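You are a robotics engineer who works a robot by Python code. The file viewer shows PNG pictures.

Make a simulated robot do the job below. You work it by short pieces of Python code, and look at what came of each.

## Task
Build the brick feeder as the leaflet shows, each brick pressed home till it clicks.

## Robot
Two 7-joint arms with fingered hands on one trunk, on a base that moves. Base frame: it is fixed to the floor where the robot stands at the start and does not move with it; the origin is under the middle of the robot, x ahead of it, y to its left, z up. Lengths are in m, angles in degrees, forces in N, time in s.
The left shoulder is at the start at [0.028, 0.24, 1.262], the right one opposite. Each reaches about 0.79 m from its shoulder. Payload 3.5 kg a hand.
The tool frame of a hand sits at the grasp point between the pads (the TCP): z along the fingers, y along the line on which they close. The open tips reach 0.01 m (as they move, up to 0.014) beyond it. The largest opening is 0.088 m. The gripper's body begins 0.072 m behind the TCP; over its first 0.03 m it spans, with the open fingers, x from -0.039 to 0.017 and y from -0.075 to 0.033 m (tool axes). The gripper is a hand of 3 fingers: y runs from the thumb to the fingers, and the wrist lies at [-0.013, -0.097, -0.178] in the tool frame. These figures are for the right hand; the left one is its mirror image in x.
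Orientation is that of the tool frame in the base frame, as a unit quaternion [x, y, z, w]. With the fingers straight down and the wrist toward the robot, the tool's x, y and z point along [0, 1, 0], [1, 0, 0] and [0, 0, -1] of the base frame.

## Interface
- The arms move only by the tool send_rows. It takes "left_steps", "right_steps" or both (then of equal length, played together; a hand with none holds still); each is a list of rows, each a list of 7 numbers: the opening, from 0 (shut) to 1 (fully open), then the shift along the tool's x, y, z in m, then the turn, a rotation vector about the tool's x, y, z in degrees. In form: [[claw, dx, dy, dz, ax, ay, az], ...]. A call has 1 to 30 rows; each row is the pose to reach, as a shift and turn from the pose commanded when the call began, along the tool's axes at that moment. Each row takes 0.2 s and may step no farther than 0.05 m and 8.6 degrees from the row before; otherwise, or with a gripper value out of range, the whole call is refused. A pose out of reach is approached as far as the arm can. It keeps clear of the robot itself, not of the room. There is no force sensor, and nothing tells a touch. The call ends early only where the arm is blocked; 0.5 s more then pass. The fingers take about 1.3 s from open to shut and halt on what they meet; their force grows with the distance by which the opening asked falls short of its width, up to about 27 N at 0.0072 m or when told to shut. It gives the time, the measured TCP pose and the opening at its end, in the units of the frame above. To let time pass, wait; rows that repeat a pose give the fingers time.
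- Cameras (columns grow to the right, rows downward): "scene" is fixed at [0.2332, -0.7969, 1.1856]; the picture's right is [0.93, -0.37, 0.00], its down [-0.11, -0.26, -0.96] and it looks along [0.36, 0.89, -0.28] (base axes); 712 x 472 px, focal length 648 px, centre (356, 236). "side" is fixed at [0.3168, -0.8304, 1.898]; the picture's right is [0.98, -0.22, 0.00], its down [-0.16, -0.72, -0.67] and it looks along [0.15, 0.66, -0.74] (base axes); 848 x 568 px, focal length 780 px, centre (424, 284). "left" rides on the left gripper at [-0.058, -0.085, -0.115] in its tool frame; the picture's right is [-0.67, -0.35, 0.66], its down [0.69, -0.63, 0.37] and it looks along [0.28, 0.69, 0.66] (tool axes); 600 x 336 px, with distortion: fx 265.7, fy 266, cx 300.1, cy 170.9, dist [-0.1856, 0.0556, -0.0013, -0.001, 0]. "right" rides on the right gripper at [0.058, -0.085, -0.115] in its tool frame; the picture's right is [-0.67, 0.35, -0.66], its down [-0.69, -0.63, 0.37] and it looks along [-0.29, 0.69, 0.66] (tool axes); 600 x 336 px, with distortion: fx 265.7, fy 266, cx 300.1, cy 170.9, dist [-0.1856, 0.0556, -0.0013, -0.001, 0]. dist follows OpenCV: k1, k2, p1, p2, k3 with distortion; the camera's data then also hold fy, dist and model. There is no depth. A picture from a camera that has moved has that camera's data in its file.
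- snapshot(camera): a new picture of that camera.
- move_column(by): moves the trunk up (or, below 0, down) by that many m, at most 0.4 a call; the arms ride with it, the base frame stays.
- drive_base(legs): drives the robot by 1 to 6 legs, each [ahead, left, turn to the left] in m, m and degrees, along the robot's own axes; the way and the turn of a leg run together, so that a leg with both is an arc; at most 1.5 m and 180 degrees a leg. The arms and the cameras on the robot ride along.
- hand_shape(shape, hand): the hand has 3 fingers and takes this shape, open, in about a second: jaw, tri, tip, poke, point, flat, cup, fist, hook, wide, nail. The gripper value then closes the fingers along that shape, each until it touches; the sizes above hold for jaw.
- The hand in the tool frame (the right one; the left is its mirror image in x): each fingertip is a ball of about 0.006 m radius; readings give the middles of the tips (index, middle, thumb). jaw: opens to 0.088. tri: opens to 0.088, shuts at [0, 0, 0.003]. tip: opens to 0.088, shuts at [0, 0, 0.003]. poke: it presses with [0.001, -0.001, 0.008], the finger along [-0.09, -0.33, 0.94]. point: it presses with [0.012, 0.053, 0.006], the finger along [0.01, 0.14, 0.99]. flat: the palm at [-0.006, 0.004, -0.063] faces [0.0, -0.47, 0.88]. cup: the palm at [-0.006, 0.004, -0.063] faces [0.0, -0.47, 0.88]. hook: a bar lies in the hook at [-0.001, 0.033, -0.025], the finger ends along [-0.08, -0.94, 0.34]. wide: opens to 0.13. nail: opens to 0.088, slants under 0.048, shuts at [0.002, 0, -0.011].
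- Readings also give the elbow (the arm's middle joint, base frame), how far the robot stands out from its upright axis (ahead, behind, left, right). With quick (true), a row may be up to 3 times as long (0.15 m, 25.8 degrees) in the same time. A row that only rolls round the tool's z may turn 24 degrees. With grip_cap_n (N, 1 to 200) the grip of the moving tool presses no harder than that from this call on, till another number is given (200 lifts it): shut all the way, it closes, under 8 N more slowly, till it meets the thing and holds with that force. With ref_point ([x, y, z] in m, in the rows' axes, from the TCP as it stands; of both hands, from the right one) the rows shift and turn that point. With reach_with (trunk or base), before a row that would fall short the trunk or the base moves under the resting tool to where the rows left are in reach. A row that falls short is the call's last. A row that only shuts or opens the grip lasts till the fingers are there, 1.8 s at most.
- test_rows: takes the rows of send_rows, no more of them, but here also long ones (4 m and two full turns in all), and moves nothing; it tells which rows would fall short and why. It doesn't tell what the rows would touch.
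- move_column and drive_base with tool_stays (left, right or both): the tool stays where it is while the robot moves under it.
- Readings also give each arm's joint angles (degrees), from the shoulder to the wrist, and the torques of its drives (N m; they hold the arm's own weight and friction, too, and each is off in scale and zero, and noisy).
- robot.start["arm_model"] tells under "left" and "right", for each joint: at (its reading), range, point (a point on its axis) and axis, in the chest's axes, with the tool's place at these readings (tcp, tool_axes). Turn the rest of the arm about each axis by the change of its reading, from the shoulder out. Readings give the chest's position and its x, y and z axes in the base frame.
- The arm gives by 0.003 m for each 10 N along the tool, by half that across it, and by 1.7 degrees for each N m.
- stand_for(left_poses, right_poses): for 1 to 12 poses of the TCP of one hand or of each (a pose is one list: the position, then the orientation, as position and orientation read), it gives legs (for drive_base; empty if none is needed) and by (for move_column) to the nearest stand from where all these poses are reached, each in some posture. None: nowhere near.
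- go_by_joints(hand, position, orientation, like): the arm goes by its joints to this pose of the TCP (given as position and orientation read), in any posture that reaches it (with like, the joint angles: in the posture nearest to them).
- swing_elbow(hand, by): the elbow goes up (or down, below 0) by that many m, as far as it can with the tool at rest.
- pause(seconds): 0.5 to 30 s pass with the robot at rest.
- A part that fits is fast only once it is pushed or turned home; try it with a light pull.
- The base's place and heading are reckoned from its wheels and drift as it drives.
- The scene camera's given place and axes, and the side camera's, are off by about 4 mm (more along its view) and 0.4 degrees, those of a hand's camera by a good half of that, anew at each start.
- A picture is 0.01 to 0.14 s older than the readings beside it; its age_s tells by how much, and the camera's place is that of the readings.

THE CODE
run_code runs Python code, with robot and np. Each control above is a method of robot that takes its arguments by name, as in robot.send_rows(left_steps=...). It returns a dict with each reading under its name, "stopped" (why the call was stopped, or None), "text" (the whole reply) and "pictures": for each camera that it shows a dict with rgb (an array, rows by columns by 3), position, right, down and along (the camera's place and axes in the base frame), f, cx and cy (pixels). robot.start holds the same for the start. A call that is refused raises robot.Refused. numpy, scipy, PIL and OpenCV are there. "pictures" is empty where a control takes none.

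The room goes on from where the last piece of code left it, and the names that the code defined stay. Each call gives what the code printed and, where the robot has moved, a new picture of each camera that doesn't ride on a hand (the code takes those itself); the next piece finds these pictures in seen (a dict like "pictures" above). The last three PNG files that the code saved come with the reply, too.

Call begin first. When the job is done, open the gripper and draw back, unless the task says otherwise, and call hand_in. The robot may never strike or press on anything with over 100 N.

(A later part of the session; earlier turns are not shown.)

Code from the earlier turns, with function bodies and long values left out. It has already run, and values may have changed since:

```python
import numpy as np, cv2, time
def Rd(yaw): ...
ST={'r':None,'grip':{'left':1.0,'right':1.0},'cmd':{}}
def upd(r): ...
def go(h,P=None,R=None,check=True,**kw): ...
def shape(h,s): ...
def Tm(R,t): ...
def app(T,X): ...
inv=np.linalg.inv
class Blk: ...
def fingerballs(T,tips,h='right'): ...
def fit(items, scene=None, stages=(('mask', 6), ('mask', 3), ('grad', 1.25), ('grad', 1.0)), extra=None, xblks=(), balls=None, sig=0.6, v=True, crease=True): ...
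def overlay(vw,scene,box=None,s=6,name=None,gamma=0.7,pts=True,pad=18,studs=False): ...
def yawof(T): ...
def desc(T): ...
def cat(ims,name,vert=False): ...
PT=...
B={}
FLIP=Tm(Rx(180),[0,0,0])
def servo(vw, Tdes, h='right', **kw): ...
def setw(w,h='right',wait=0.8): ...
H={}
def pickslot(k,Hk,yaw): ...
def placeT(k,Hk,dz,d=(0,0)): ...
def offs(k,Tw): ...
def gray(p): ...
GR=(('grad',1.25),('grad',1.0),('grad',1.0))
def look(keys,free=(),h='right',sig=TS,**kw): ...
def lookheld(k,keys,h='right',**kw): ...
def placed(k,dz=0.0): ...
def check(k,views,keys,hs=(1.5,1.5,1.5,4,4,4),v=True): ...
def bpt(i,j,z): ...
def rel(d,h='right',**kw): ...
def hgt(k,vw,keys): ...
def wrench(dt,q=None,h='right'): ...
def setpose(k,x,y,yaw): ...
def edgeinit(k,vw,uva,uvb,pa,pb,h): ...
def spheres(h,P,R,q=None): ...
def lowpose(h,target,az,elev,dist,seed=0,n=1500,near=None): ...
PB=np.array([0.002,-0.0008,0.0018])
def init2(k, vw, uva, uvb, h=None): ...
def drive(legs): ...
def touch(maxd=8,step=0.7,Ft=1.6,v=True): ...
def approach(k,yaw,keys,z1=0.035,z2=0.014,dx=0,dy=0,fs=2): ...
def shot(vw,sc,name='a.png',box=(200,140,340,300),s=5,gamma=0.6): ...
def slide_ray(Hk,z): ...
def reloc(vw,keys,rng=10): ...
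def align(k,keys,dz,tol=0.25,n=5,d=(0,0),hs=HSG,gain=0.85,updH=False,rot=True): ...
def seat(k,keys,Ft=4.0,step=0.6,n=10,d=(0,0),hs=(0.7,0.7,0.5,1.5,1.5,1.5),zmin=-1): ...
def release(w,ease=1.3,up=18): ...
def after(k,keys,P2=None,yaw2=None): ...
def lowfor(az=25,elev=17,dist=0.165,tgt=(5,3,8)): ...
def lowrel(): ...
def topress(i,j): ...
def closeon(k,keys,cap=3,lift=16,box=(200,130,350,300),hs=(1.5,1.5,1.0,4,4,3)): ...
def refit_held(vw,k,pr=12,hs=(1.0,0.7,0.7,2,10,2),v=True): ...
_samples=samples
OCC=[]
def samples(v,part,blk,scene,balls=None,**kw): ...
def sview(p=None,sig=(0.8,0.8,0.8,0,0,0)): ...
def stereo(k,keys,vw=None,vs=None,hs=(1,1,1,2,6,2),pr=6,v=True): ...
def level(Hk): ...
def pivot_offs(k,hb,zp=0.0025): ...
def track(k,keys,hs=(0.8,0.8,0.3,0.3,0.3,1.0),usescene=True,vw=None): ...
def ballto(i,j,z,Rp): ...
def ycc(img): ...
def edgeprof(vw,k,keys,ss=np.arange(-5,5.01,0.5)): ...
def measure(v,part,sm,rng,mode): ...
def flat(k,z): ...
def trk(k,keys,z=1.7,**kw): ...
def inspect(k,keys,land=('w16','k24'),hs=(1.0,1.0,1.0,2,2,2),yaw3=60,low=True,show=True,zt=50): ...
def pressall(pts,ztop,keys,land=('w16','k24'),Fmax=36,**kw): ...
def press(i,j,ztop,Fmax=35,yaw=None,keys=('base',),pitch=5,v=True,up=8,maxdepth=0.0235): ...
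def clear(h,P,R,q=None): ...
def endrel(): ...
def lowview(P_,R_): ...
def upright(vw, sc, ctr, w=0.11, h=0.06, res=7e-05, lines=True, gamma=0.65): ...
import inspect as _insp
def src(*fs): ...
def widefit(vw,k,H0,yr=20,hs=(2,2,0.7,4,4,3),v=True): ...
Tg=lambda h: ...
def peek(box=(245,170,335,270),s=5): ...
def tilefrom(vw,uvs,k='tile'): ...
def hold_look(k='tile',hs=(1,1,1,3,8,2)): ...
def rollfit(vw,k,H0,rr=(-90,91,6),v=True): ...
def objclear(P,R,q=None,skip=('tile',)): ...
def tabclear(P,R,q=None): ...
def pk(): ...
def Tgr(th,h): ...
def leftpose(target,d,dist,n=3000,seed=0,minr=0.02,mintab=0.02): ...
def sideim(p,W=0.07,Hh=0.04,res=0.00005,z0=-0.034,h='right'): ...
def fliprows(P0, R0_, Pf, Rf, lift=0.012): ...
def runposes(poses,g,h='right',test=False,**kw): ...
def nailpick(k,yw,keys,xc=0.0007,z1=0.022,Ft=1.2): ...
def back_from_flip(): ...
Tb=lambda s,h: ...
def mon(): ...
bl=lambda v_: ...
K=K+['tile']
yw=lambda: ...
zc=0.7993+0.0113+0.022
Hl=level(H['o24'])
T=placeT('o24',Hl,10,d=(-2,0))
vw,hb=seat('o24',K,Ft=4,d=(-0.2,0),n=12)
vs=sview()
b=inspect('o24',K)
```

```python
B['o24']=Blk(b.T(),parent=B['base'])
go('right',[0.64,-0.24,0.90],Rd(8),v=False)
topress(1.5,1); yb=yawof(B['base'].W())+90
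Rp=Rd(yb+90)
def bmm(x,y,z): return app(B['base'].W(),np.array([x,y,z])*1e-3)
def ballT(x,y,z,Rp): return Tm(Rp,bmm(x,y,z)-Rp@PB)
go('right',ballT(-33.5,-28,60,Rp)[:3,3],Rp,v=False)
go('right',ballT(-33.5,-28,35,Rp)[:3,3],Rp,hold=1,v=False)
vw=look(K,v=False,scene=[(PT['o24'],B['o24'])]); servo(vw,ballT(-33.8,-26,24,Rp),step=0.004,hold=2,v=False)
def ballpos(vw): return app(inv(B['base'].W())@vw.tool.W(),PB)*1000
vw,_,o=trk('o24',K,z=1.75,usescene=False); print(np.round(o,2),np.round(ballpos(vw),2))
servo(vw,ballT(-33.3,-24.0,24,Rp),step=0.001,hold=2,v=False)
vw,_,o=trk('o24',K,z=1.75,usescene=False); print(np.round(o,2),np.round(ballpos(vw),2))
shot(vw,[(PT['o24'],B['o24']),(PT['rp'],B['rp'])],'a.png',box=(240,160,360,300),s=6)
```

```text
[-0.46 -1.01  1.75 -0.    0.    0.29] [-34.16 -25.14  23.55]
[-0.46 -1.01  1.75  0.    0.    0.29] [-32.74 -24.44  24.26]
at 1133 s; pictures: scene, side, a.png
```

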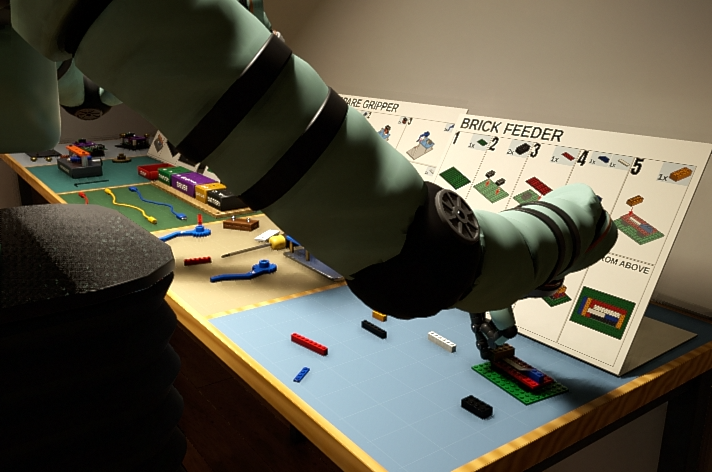

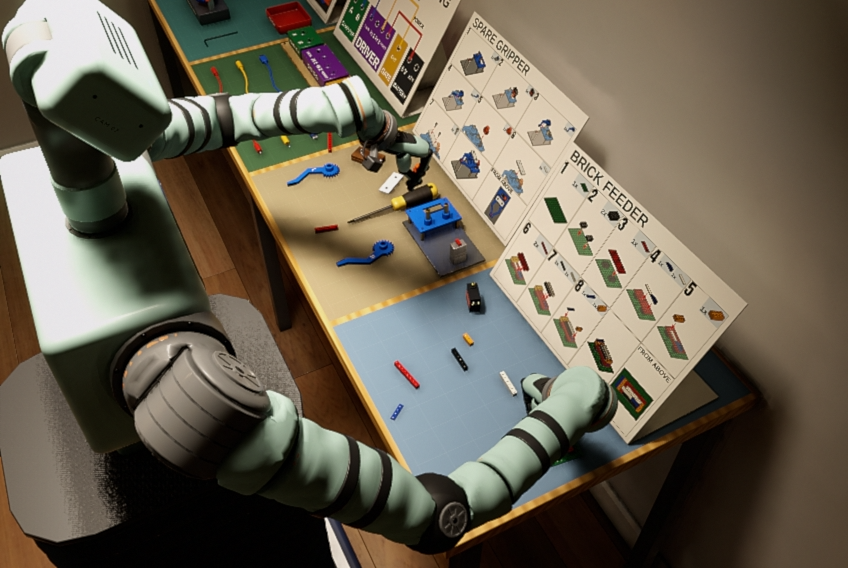

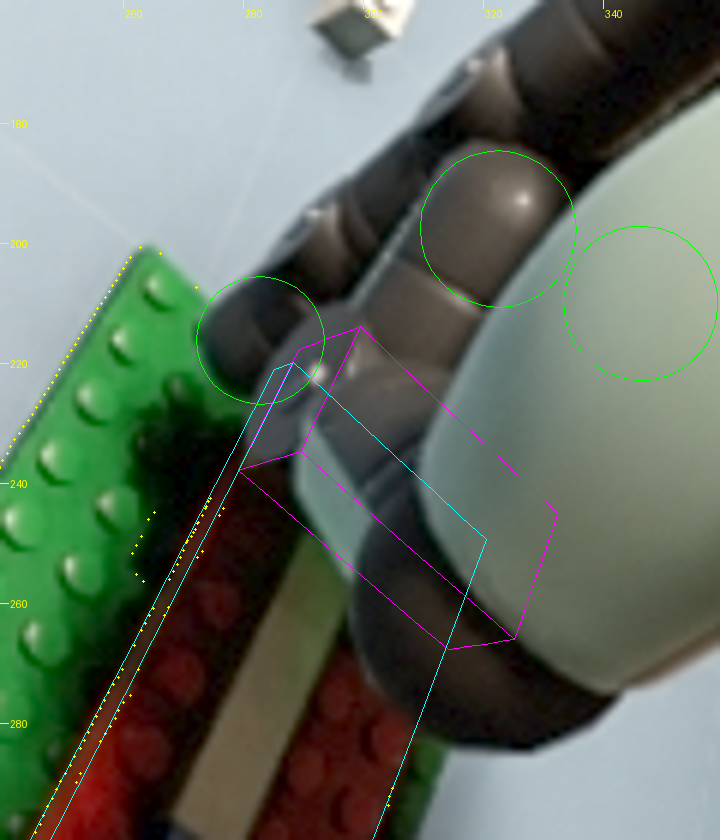

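```python
Rb=B['base'].W()[:3,:3]
for i in range(10):
    rel(Rb@np.array([0.12,0.45,0]),hold=2)
    vw=look(K,v=False,scene=[(PT['o24'],B['o24'])]); bp_=ballpos(vw); print(np.round(bp_,2),np.round(vw.tool.x[:3],2))
    if bp_[1]>-21.9: break
rel(Rb@np.array([0,-4,0]),step=0.001); rel([0,0,35],step=0.008)
go('right',bpt(5,2,70),Rd(yb+45),v=False)
placed('o24',1.4); b=inspect('o24',K)
```

```text
[-32.27 -23.64  23.53] [-1.   -1.15 -0.95]
[-32.22 -23.7   23.56] [-1.06 -1.2  -0.92]
[-32.21 -23.7   23.52] [-1.05 -1.12 -0.95]
[-31.7  -23.03  23.91] [-0.22 -1.02 -0.66]
[-32.09 -21.92  23.44] [-0.97 -1.27 -0.94]
[-31.87 -22.06  23.58] [-1.09 -1.42 -0.7 ]
[-31.9  -22.07  23.56] [-1.1  -1.39 -0.71]
[-31.58 -21.73  23.13] [-1.32 -0.24 -0.24]
o24 offs [-0.21  0.01  1.68  0.03  0.29  0.13] sd [0.11 0.11 0.12 0.41 0.58 0.32]
base xyz mm [ 668.84 -219.7   799.32] rpy [  0.     0.   -82.07]
at 1154 s; pictures: scene, side, a.png
```

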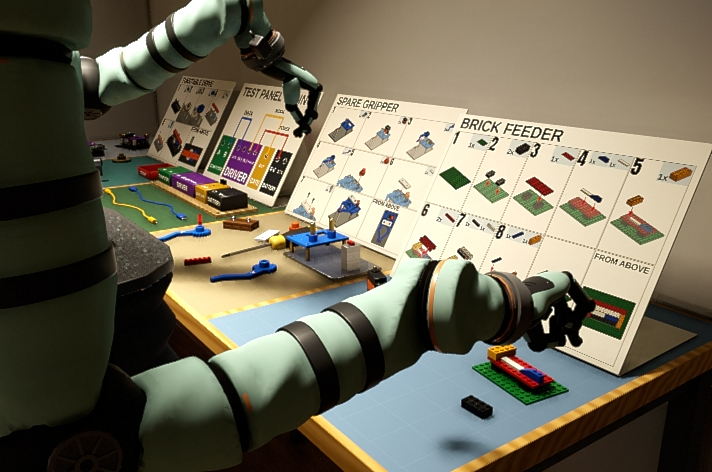

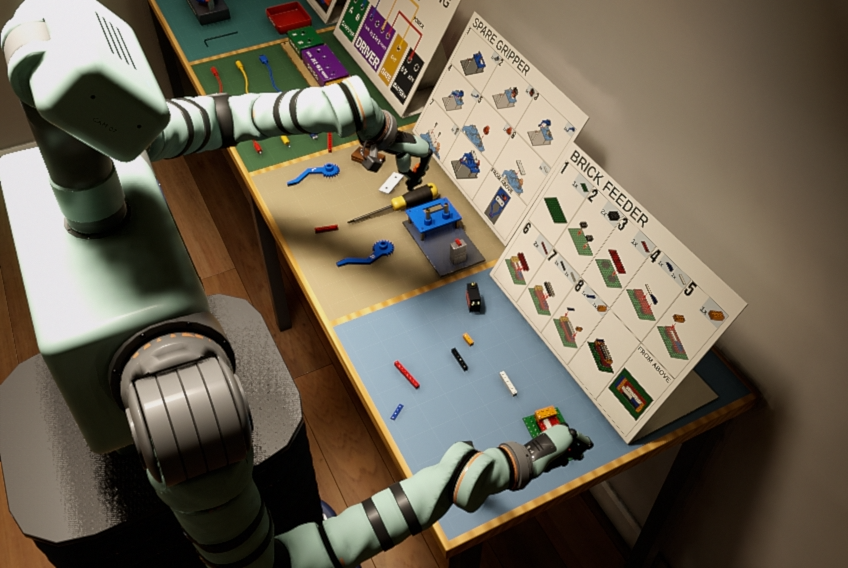

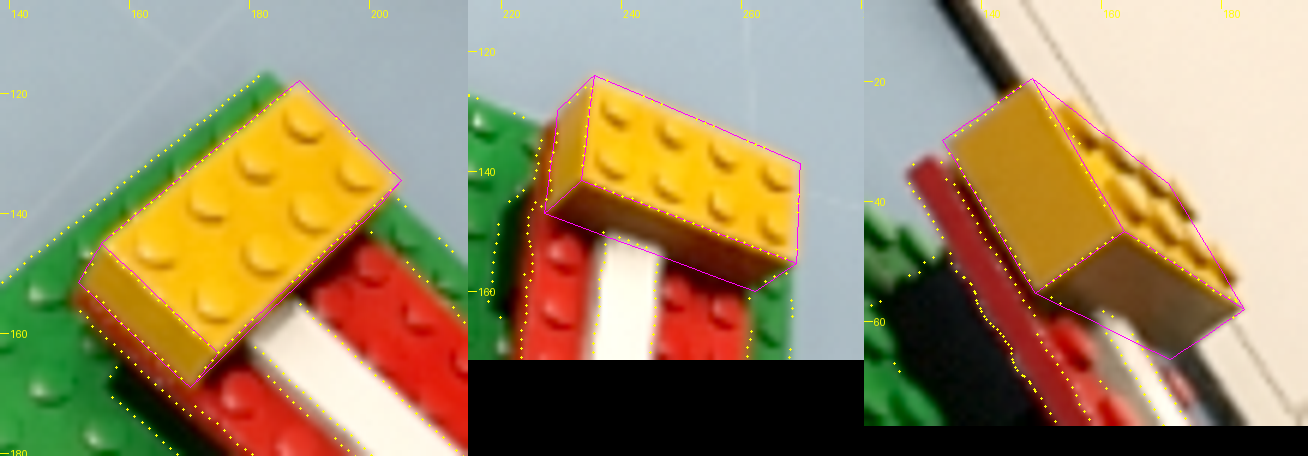

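```python
go('right',[0.64,-0.22,0.90],Rd(8),v=False)
topress(1.5,2.5)
placed('o24',1.0)
for (i_,j_,F_,zt_) in [(1.5,2.5,34,28.0),(1.5,4.5,34,27.6),(1.5,3.5,34,27.0)]:
    press(i_,j_,zt_,Fmax=F_,keys=K)
    vw=look(K+['w16','k24','k16'],free=['base'],fs=3,v=False,scene=[(PT['o24'],B['o24'])]); print('  base',desc(B['base'].W()))
placed('o24',0.2); b=inspect('o24',K)
vlow=inspect.views[2]; placed('o24',0)
sc=[(PT[j],B[j]) for j in K+['o24']]
cat([upright(vlow,sc,bpt(4,3,18),w=0.09,h=0.036,res=0.00006),upright(vlow,sc,bpt(4,3,18),w=0.09,h=0.036,res=0.00006,lines=False)],'b.png',vert=True)
```

```text
press 1.5 2.5 [(4.0, 6.3, 837.2), (8.0, 11.7, 835.5), (12.0, 18.9, 835.7), (16.0, 25.5, 837.0), (20.0, 34.2, 835.5)] [ 0.6 -3.3 35.5] [0.0019, -0.001, 0.0014]
  base xyz mm [ 670.89 -220.15  799.32] rpy [  0.   0. -81.]
press 1.5 4.5 [(4.0, 0.1, 836.0), (8.0, 3.1, 833.0), (12.0, 11.4, 833.1), (16.0, 18.8, 833.4), (20.0, 23.3, 832.4), (24.0, 33.6, 832.3)] [-4.6 -5.1 38.3] [0.0021, 0.0007, 0.0017]
  base xyz mm [ 675.11 -218.88  799.32] rpy [  0.     0.   -81.31]
press 1.5 3.5 [(4.0, 3.9, 834.7), (8.0, 9.8, 833.7), (12.0, 18.0, 834.2), (16.0, 26.5, 835.4), (19.9, 37.9, 835.2)] [ 7.3 -4.1 36.6] [0.0019, -0.0027, 0.0016]
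  base xyz mm [ 678.35 -219.13  799.32] rpy [  0.     0.   -81.07]
o24 offs [-0.23 -0.07  0.15 -0.07  0.56  0.11] sd [0.11 0.1  0.12 0.38 0.57 0.3 ]
base xyz mm [ 678.38 -219.17  799.32] rpy [  0.     0.   -81.03]
at 1235 s; pictures: scene, side, a.png, b.png
```

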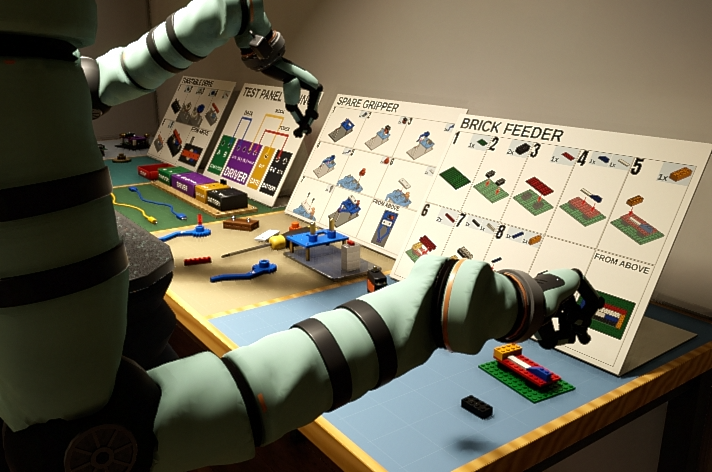

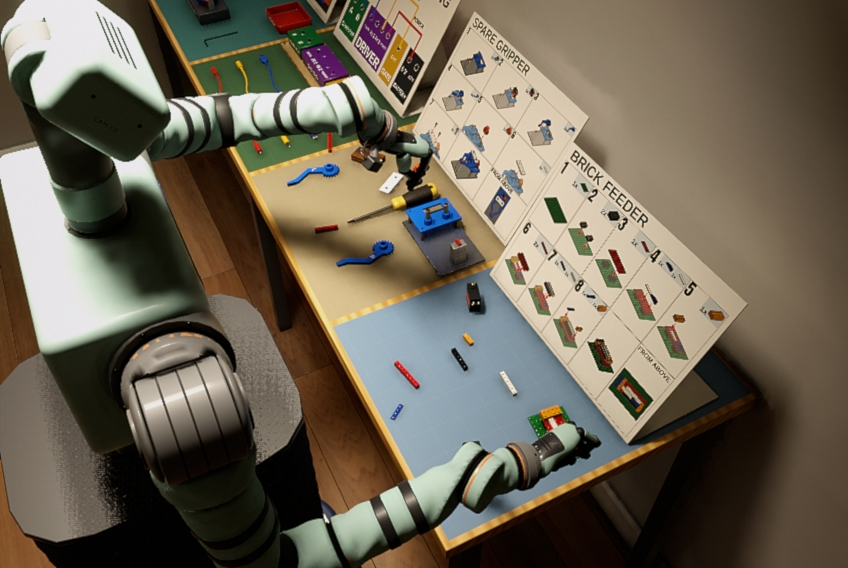

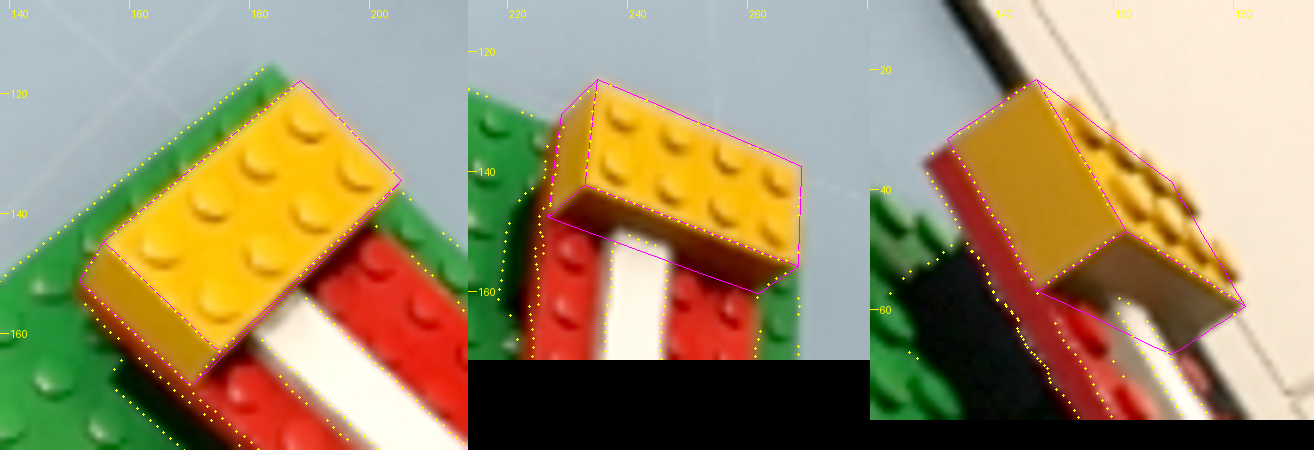

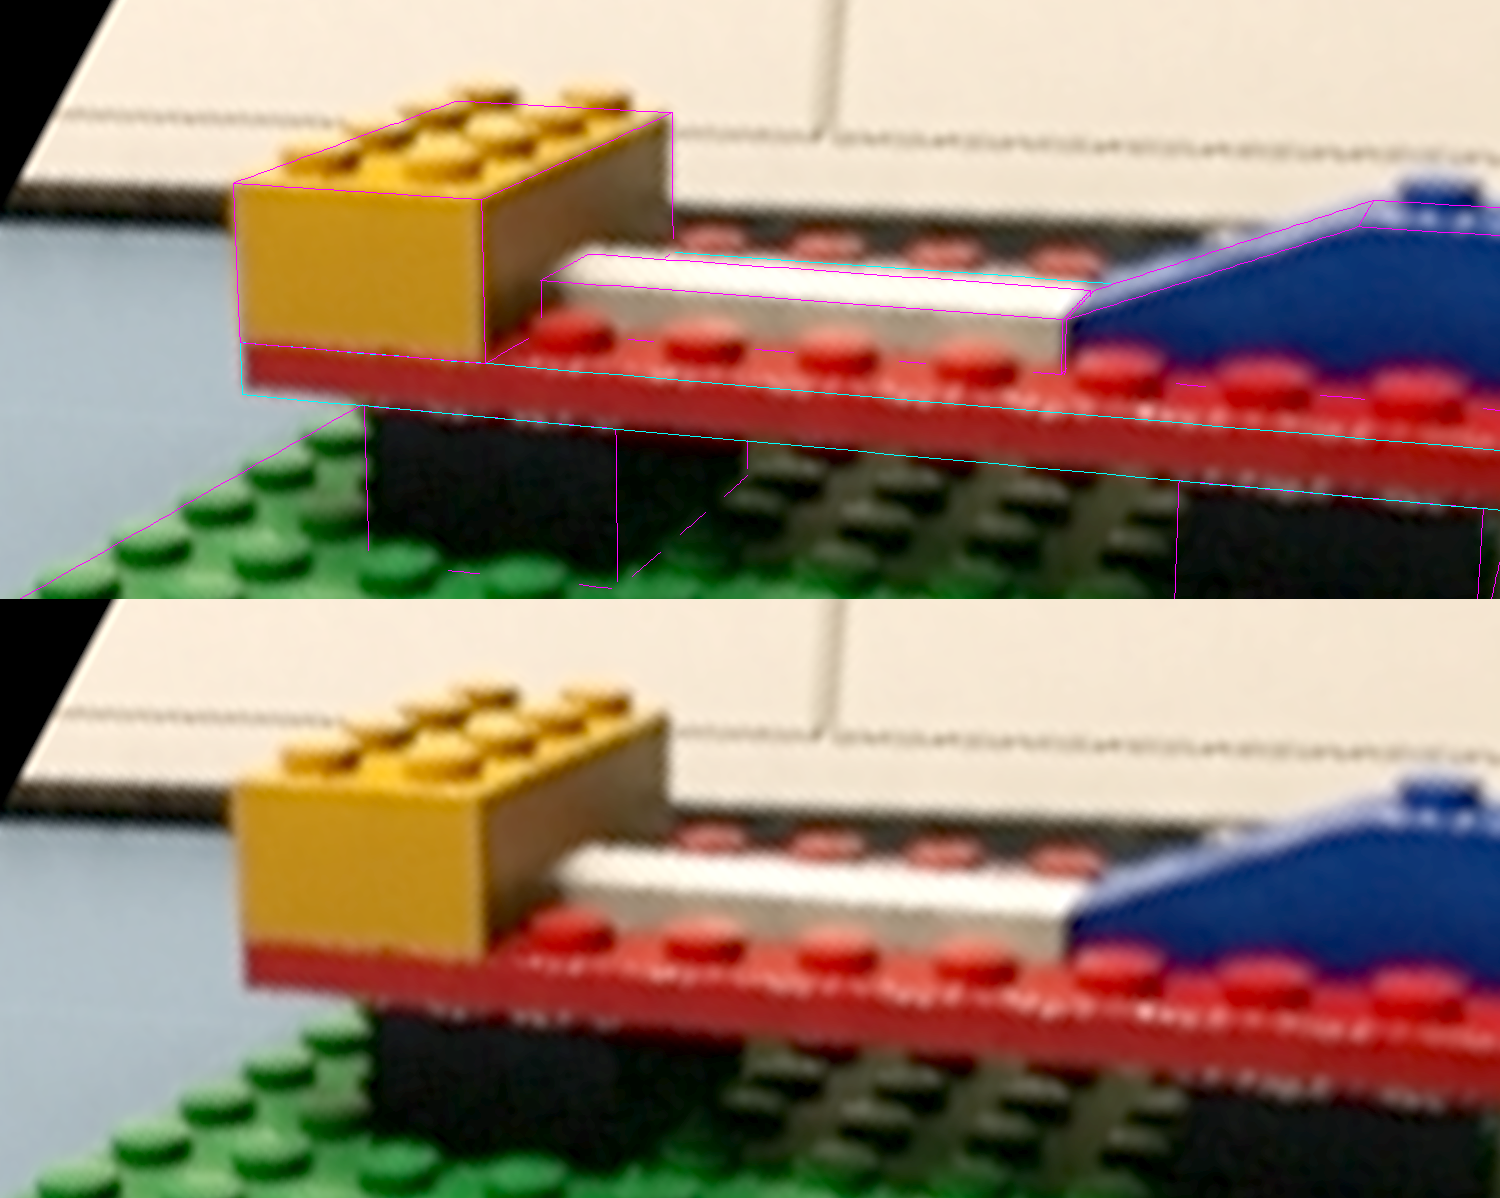

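```python
K=K+['o24']
go('right',[0.62,-0.22,0.90],Rd(15),v=False)
shape('right','tri'); upd(robot.pause(seconds=0.5)); setw(0.020)
go('right',[0.50,-0.08,0.88],Rd(25),v=False)
yw=lambda:yawof(B['r1'].W())+90
KS=['r1','o13','k16','bp','w16']
vw=approach('r1',yw,KS,z1=0.035,z2=0.016,dx=0.013)
vw=look(KS,free=['r1'],fs=0.7); print(ST['r']['right_fingertips'])
shot(vw,[(PT['r1'],B['r1'])],'a.png',box=(200,130,350,300))
```

```text
grip right 0.0198 [[0.0069, 0.0164, 0.0027], [-0.0089, 0.0162, 0.0032], [0.0011, -0.0165, 0.0012]] None
0.0202 [[0.0069, 0.0164, 0.0027], [-0.0074, 0.0162, 0.0029], [-0.0001, -0.0164, 0.0021]]
ri482/r1 n=64 mad=0.14 mean=+0.11; ri482/o13 n=21 mad=0.25 mean=+0.14
tool xyz mm [452.93 -45.92 834.12] rpy [-179.78   -0.11  115.54] corr [-0.67 -0.62 -0.68 -0.06  0.15 -0.04]
r1 world xyz mm [461.31 -55.   799.32] rpy [  0.     0.   -64.33] | in tool xyz mm [-11.87   3.78  34.77] rpy [  0.22   0.11 179.86]
ri483/r1 n=60 mad=0.14 mean=-0.01; ri483/o13 n=18 mad=0.27 mean=+0.05
tool xyz mm [455.33 -42.36 814.82] rpy [-179.87   -0.01  115.54] corr [-0.37 -0.56 -0.58 -0.04  0.12 -0.04]
r1 world xyz mm [461.12 -55.09 799.32] rpy [  0.     0.   -64.42] | in tool xyz mm [-13.98  -0.23  15.5 ] rpy [  0.13   0.01 179.96]
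ri484/r1 n=61 mad=0.13 mean=+0.08; ri484/o13 n=19 mad=0.26 mean=+0.16
tool xyz mm [456.47 -43.33 815.67] rpy [179.97   0.34 115.55] corr [-0.33 -0.33 -0.03 -0.02  0.06 -0.03]
r1 world xyz mm [461.3  -55.11 799.32] rpy [  0.     0.   -64.51] | in tool xyz mm [-12.61  -0.73  16.42] rpy [  -0.03   -0.34 -179.94]
[[0.0069, 0.0164, 0.0027], [-0.0074, 0.0162, 0.0029], [-0.0001, -0.0164, 0.0021]]
at 1247 s; pictures: scene, side, a.png
```

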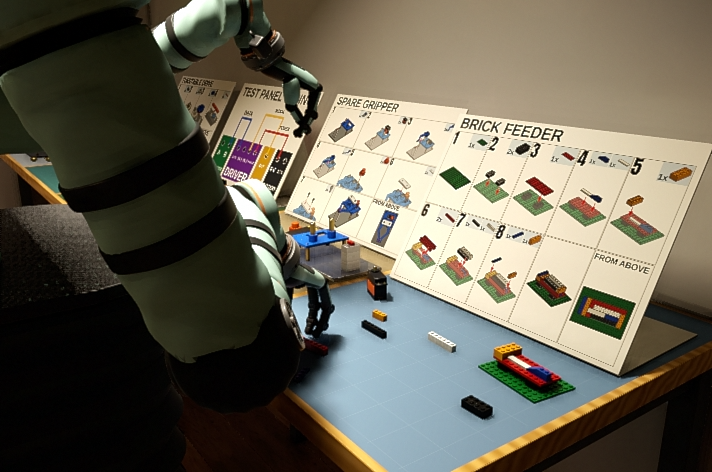

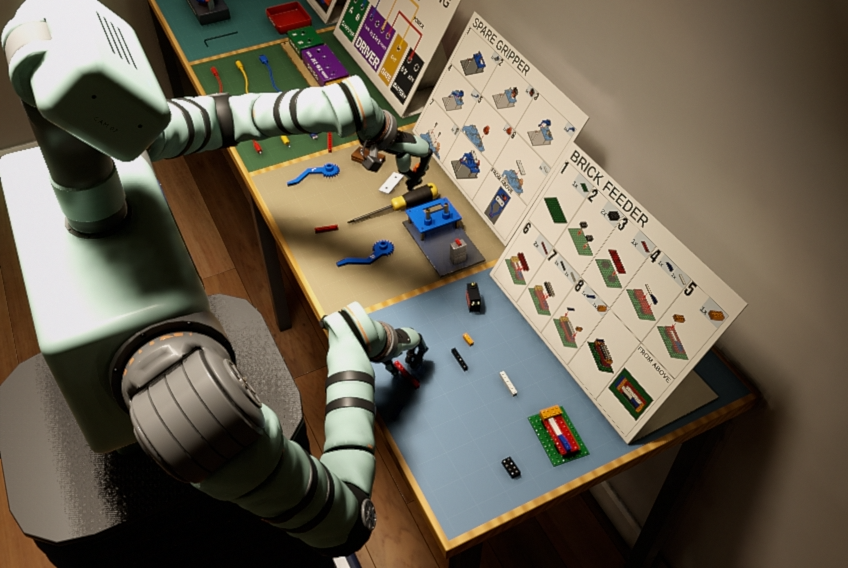

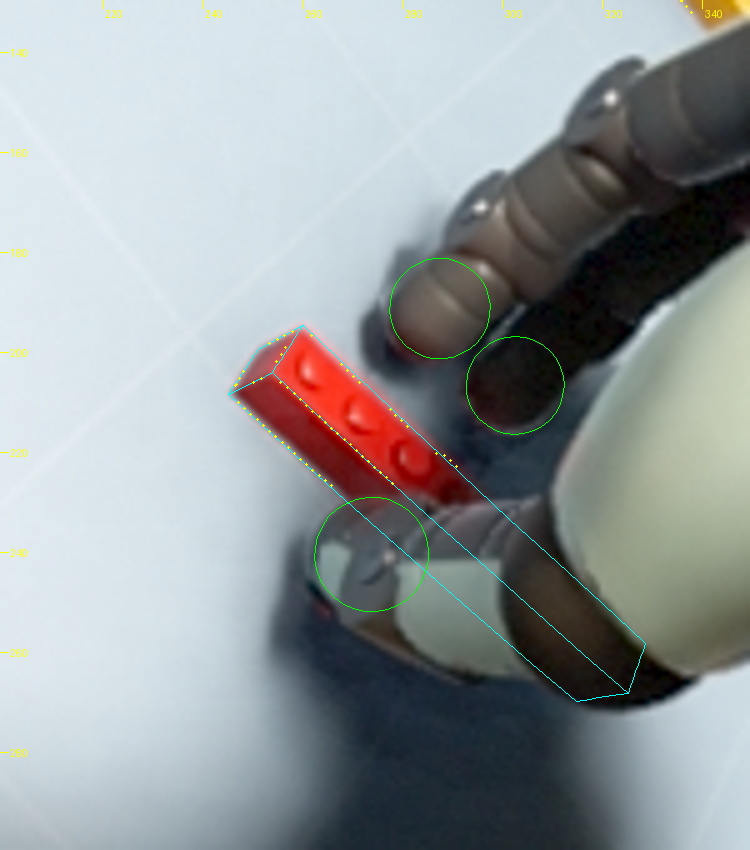

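```python
rel(ST['cmd']['right'][1]@np.array([0.8,-0.3,0])+[0,0,-3.5],step=0.002,hold=1)
touch(maxd=6,step=0.7,Ft=1.5)
rel([0,0,0.5],hold=1)
v1,v2,hb=closeon('r1',KS,cap=3,lift=12)
```

```text
touch [(812.5, 0.0), (810.6, 0.0), (810.6, -0.1), (810.1, -0.3), (809.9, 0.7), (810.0, 4.0)]
grip right 0.0034 [[0.0073, 0.0065, 0.0025], [-0.0073, 0.0075, 0.0037], [0.0003, -0.0098, 0.0038]] None
0.0038 [[0.0073, 0.0065, 0.0025], [-0.0073, 0.0072, 0.0029], [0.0003, -0.0098, 0.0038]]
ri485/r1 n=43 mad=0.07 mean=-0.01; ri485/o13 n=28 mad=0.17 mean=+0.15
tool xyz mm [455.68 -42.87 809.9 ] rpy [179.93   0.34 115.53] corr [-0.02 -0.37 -0.1   0.    0.02 -0.04]
r1 world xyz mm [461.07 -55.37 799.32] rpy [  0.     0.   -63.74] | in tool xyz mm [-13.55  -0.54  10.66] rpy [ -0.07  -0.34 179.27]
ri486/o13 n=25 mad=0.28 mean=+0.22; ri486/r1 n=45 mad=0.07 mean=+0.01
tool xyz mm [456.14 -42.5  819.66] rpy [179.9    0.28 115.55] corr [-0.36 -0.4  -0.64 -0.03  0.07 -0.03] 
held xyz mm [-13.37  -1.04  10.91] rpy [   0.1    -1.83 -178.71] d [ 0.17 -0.5   0.25 -0.17  1.48  2.02] sd [0.45 0.74 0.84 1.21 1.55 1.18]
0.0024 [[0.0077, 0.0083, 0.0038], [-0.0076, 0.0073, 0.0043], [0.0, -0.0087, 0.0036]]
at 1254 s; pictures: scene, side, a.png
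```

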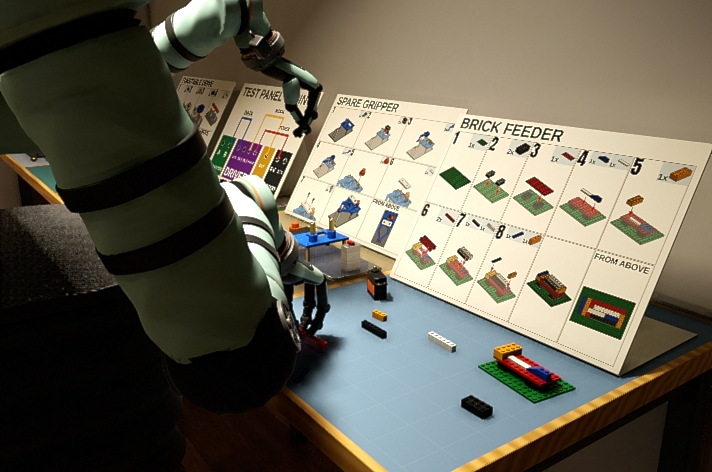

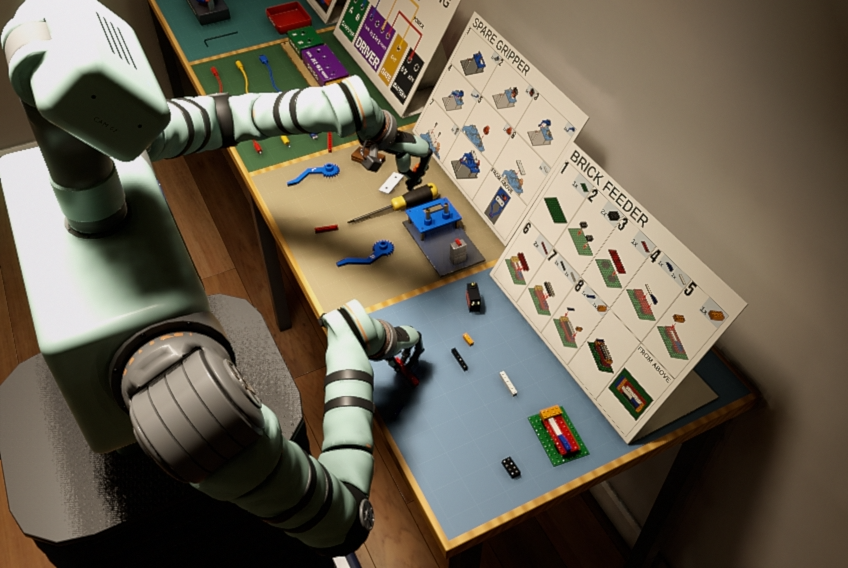

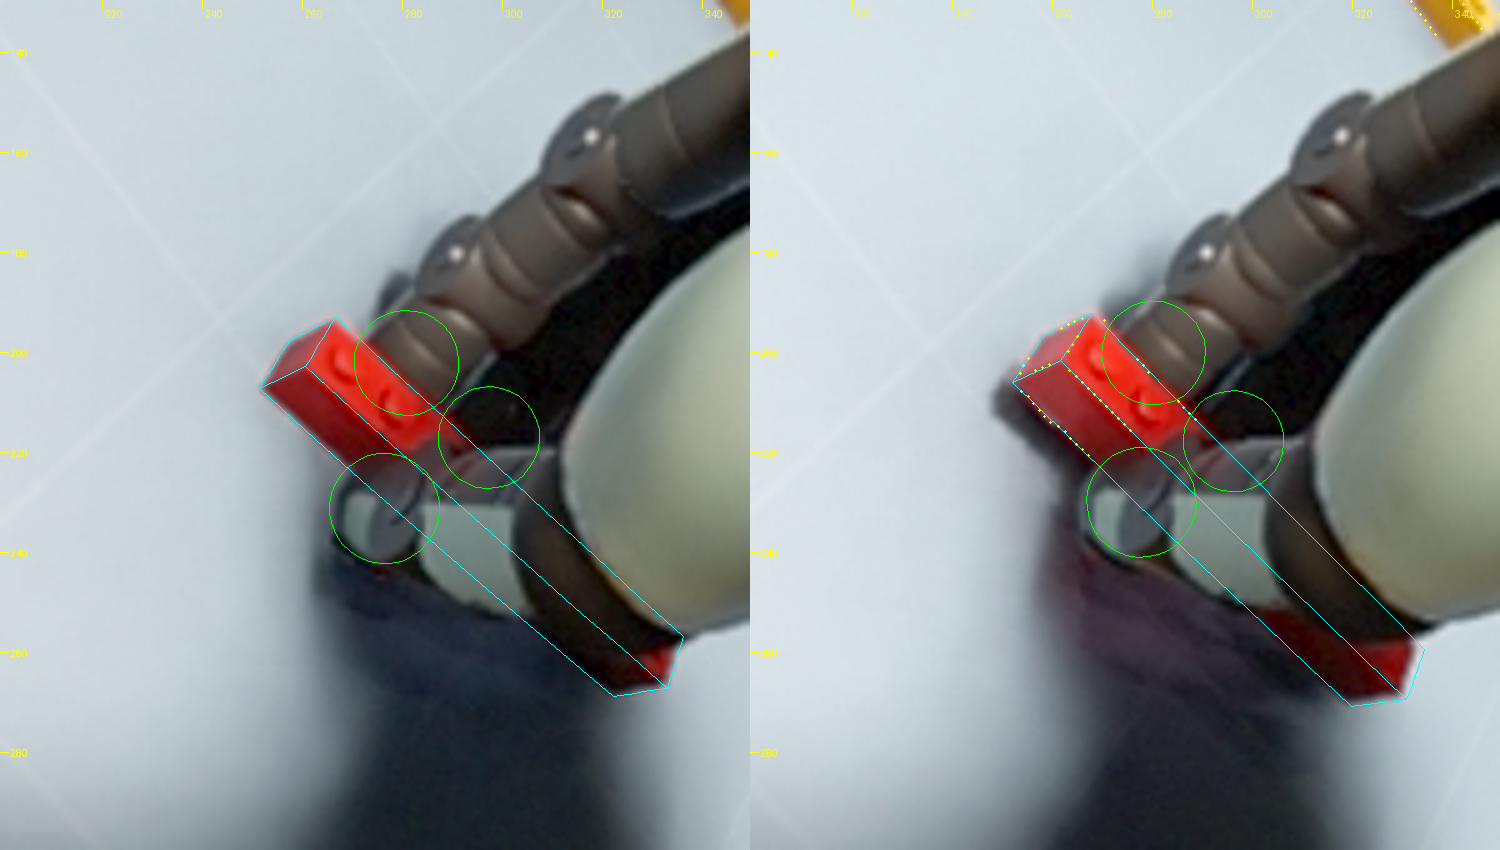

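```python
s_=_insp.getsource(samples) if True else ''
print([l for l in s_.split('\n') if '305' in l])
VMAX=999
s2=s_.replace("(uv[:,0]>305)&(uv[:,1]>160))","(uv[:,0]>305)&(uv[:,1]>160)&((uv[:,1]<VMAX)|(uv[:,0]>345)))")
assert s2!=s_; exec(s2)
VMAX=260
H['r1']=hb.T()
Hl=level(H['r1']); print(pickslot('r1',Hl,8))
T=placeT('r1',Hl,16,d=(3,-4)); print(desc(T))
rel([0,0,20],step=0.008)
go('right',[0.52,-0.13,T[2,3]],Rd(15),step=0.015,v=False)
go('right',[0.59,-0.195,T[2,3]],T[:3,:3],step=0.015,hold=1,v=False); print(ST['r']['right_elbow'])
if ST['r']['right_elbow'][2]>1.0: r=upd(robot.swing_elbow(hand='right',by=0.98-ST['r']['right_elbow'][2])); print(r['right_elbow'])
vw,vs,hb=stereo('r1',K+['w16'],pr=8,hs=(1,1,1,2,4,3))
cat([overlay(vw,[(PT['r1'],hb)],box=(240,175,350,280),s=7),overlay(vs,[(PT['r1'],hb)],s=11)],'a.png')
```

```text
[]
Traceback (most recent call last):
  File "code156", line 5, in <module>
    assert s2!=s_; exec(s2)
           ^^^^^^
AssertionError
at 1254 s; pictures: none, as the robot has not moved
```

```python
print(s_[:3000]); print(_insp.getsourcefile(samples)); 
for n in ('samples0','_samples','samples_old'): print(n,n in globals())
```

```text
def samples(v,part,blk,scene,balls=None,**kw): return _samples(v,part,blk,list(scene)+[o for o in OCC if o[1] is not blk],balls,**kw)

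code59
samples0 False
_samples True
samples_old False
at 1254 s; pictures: none, as the robot has not moved
```

```python
s_=_insp.getsource(_samples); print([l for l in s_.split('\n') if '305' in l], len(OCC))
s2=s_.replace("(uv[:,0]>305)&(uv[:,1]>160))","(uv[:,0]>305)&(uv[:,1]>160)&((uv[:,1]<VMAX)|(uv[:,0]>345)))").replace('def samples(','def _samples(')
assert s2.count('VMAX')==1; exec(s2)
VMAX=260
H['r1']=hb.T()
Hl=level(H['r1']); print(pickslot('r1',Hl,8))
T=placeT('r1',Hl,16,d=(3,-4)); print(desc(T))
rel([0,0,20],step=0.008)
go('right',[0.52,-0.13,T[2,3]],Rd(15),step=0.015,v=False)
go('right',[0.59,-0.195,T[2,3]],T[:3,:3],step=0.015,hold=1,v=False); print(ST['r']['right_elbow'])
if ST['r']['right_elbow'][2]>1.0: r=upd(robot.swing_elbow(hand='right',by=0.98-ST['r']['right_elbow'][2])); print(r['right_elbow'])
vw,vs,hb=stereo('r1',K+['w16'],pr=8,hs=(1,1,1,2,4,3))
cat([overlay(vw,[(PT['r1'],hb)],box=(240,175,350,280),s=7),overlay(vs,[(PT['r1'],hb)],s=11)],'a.png')
```

```text
Traceback (most recent call last):
  File "code158", line 1, in <module>
    s_=_insp.getsource(_samples); print([l for l in s_.split('\n') if '305' in l], len(OCC))
OSError: could not get source code
at 1254 s; pictures: none, as the robot has not moved
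```

```python
L_=open('lib3.py').read(); s_=L_[L_.index('def samples('):L_.index('def profile(')]
s2=s_.replace("(uv[:,0]>305)&(uv[:,1]>160))","(uv[:,0]>305)&(uv[:,1]>160)&((uv[:,1]<VMAX)|(uv[:,0]>345)))").replace('def samples(','def _samples(')
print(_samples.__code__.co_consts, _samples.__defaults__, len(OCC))
assert s2.count('VMAX')==1; _old_samples=_samples; exec(s2); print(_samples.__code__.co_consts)
VMAX=260
H['r1']=hb.T()
Hl=level(H['r1']); print(pickslot('r1',Hl,8))
T=placeT('r1',Hl,16,d=(3,-4)); print(desc(T))
rel([0,0,20],step=0.008)
go('right',[0.52,-0.13,T[2,3]],Rd(15),step=0.015,v=False)
go('right',[0.59,-0.195,T[2,3]],T[:3,:3],step=0.015,hold=1,v=False); print(ST['r']['right_elbow'])
if ST['r']['right_elbow'][2]>1.0: r=upd(robot.swing_elbow(hand='right',by=0.98-ST['r']['right_elbow'][2])); print(r['right_elbow'])
vw,vs,hb=stereo('r1',K+['w16'],pr=8,hs=(1,1,1,2,4,3))
cat([overlay(vw,[(PT['r1'],hb)],box=(240,175,350,280),s=7),overlay(vs,[(PT['r1'],hb)],s=11)],'a.png')
```

```text
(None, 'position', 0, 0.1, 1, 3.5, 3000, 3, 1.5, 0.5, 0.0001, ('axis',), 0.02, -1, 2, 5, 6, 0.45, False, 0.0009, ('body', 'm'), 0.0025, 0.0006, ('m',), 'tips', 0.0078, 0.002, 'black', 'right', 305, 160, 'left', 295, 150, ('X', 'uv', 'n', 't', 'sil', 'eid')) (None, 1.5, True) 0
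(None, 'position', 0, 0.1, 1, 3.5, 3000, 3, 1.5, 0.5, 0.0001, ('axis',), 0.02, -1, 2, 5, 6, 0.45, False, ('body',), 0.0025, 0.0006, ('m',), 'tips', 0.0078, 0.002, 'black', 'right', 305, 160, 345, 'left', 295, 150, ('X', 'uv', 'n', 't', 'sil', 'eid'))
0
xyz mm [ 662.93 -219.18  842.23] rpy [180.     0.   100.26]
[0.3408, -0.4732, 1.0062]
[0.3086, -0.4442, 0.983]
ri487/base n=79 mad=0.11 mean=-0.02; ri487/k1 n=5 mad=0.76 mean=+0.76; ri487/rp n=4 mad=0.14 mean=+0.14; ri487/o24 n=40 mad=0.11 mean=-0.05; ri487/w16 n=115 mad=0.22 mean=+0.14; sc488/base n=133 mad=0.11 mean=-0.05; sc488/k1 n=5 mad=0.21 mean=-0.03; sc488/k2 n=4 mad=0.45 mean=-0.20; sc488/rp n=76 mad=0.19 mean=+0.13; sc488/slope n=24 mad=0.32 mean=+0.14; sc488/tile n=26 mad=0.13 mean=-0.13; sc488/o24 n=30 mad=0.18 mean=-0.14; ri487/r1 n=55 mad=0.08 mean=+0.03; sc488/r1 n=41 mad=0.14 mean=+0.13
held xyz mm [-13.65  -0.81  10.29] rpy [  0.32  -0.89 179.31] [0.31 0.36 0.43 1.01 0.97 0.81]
at 1260 s; pictures: scene, side, a.png
```

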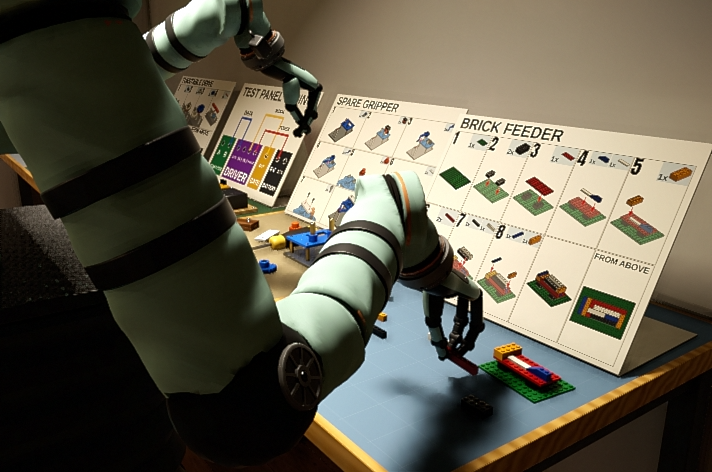

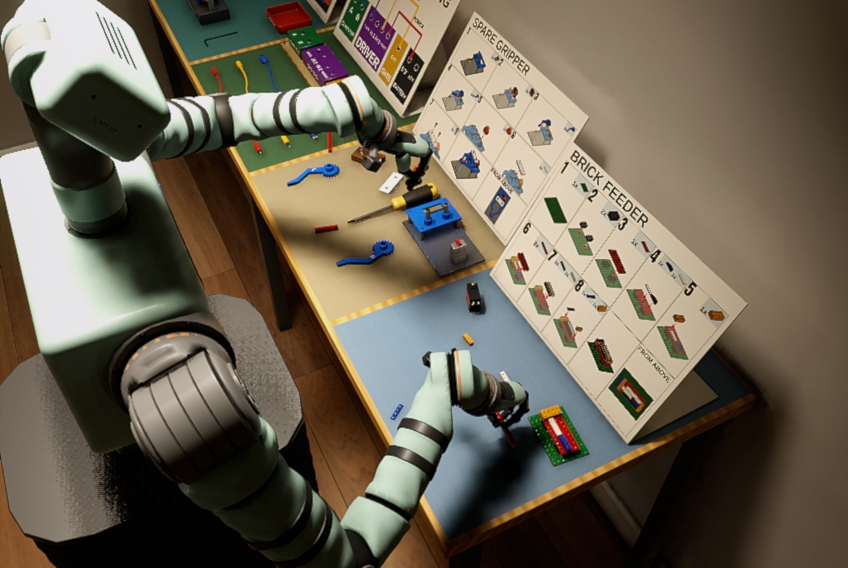

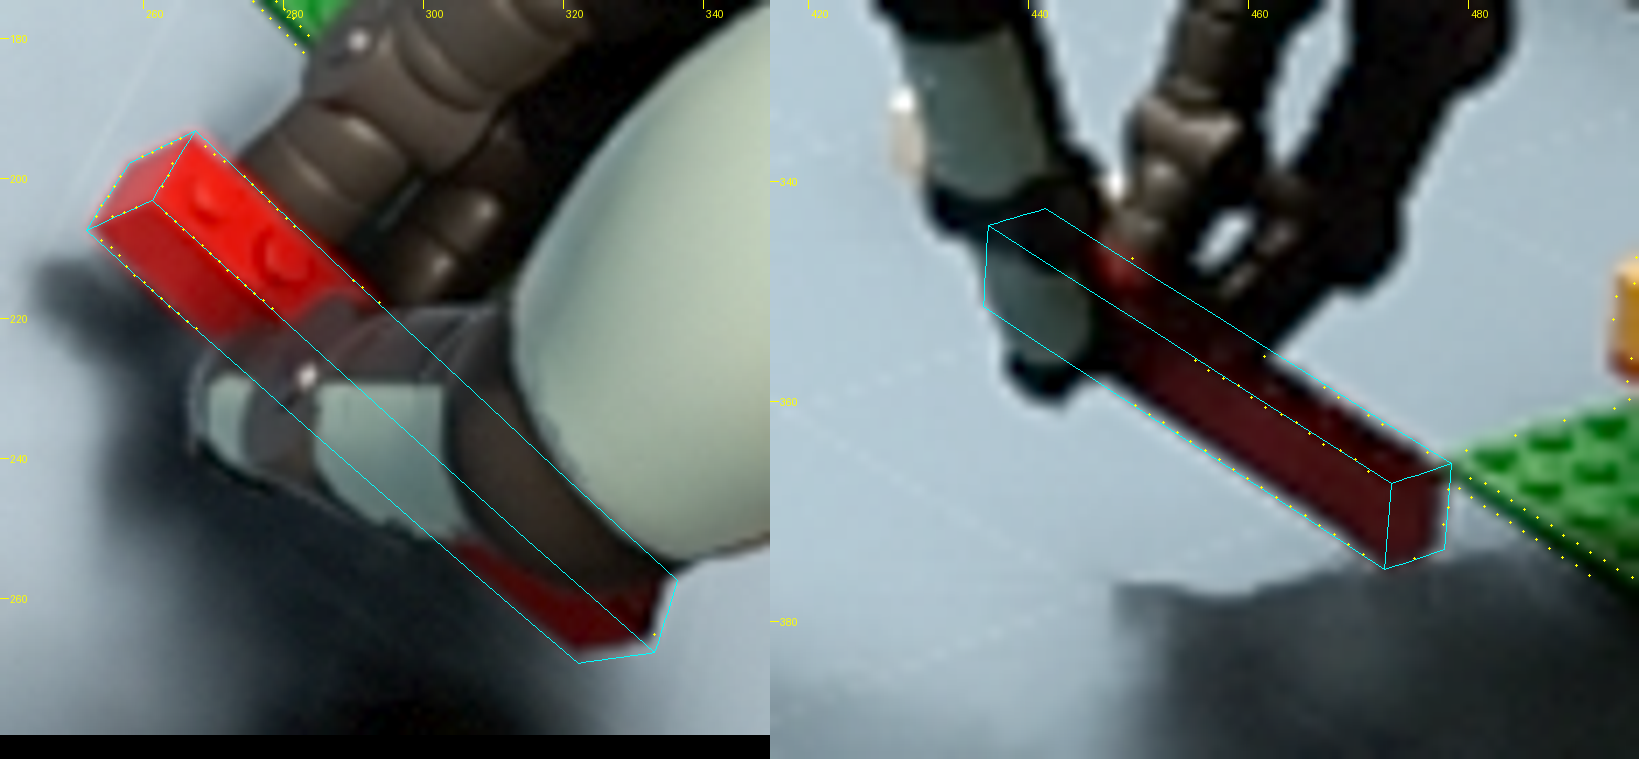

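```python
s2=s2.replace("part.hits(c,X,body=False)","part.hits(c,X,body=False,m=0.0009)"); exec(s2)
bl=lambda v_:(fingerballs(vw.tool.W(),vw.p['tips']) if v_ is vs else None)
hb=Blk(hb.T(),(1,1,1,2,4,3),parent=vw.tool)
it=[(vw,PT[j],B[j]) for j in K+['w16']]+[(vs,PT[j],B[j]) for j in K]+[(vw,PT['r1'],hb),(vs,PT['r1'],hb)]
fit([(vw,PT['r1'],hb)],stages=(('mask',4),('mask',3)),v=True); print(desc(hb.T()@FLIP))
fit(it,stages=(('grad',2.0),)+GR,balls=bl,v=False); print(desc(hb.T()@FLIP),np.round(hb.sd,2))
cat([overlay(vw,[(PT['r1'],hb)],box=(240,175,350,280),s=7),overlay(vs,[(PT['r1'],hb)],s=11)],'a.png')
```

```text
ri487/r1 n=28 mad=0.42 mean=-0.23
xyz mm [-13.86  -0.68   9.35] rpy [ -1.23  -1.86 177.33]
xyz mm [-13.51  -0.8   10.19] rpy [  0.54  -1.33 178.91] [0.31 0.36 0.43 1.01 0.92 0.79]
at 1260 s; pictures: a.png
```

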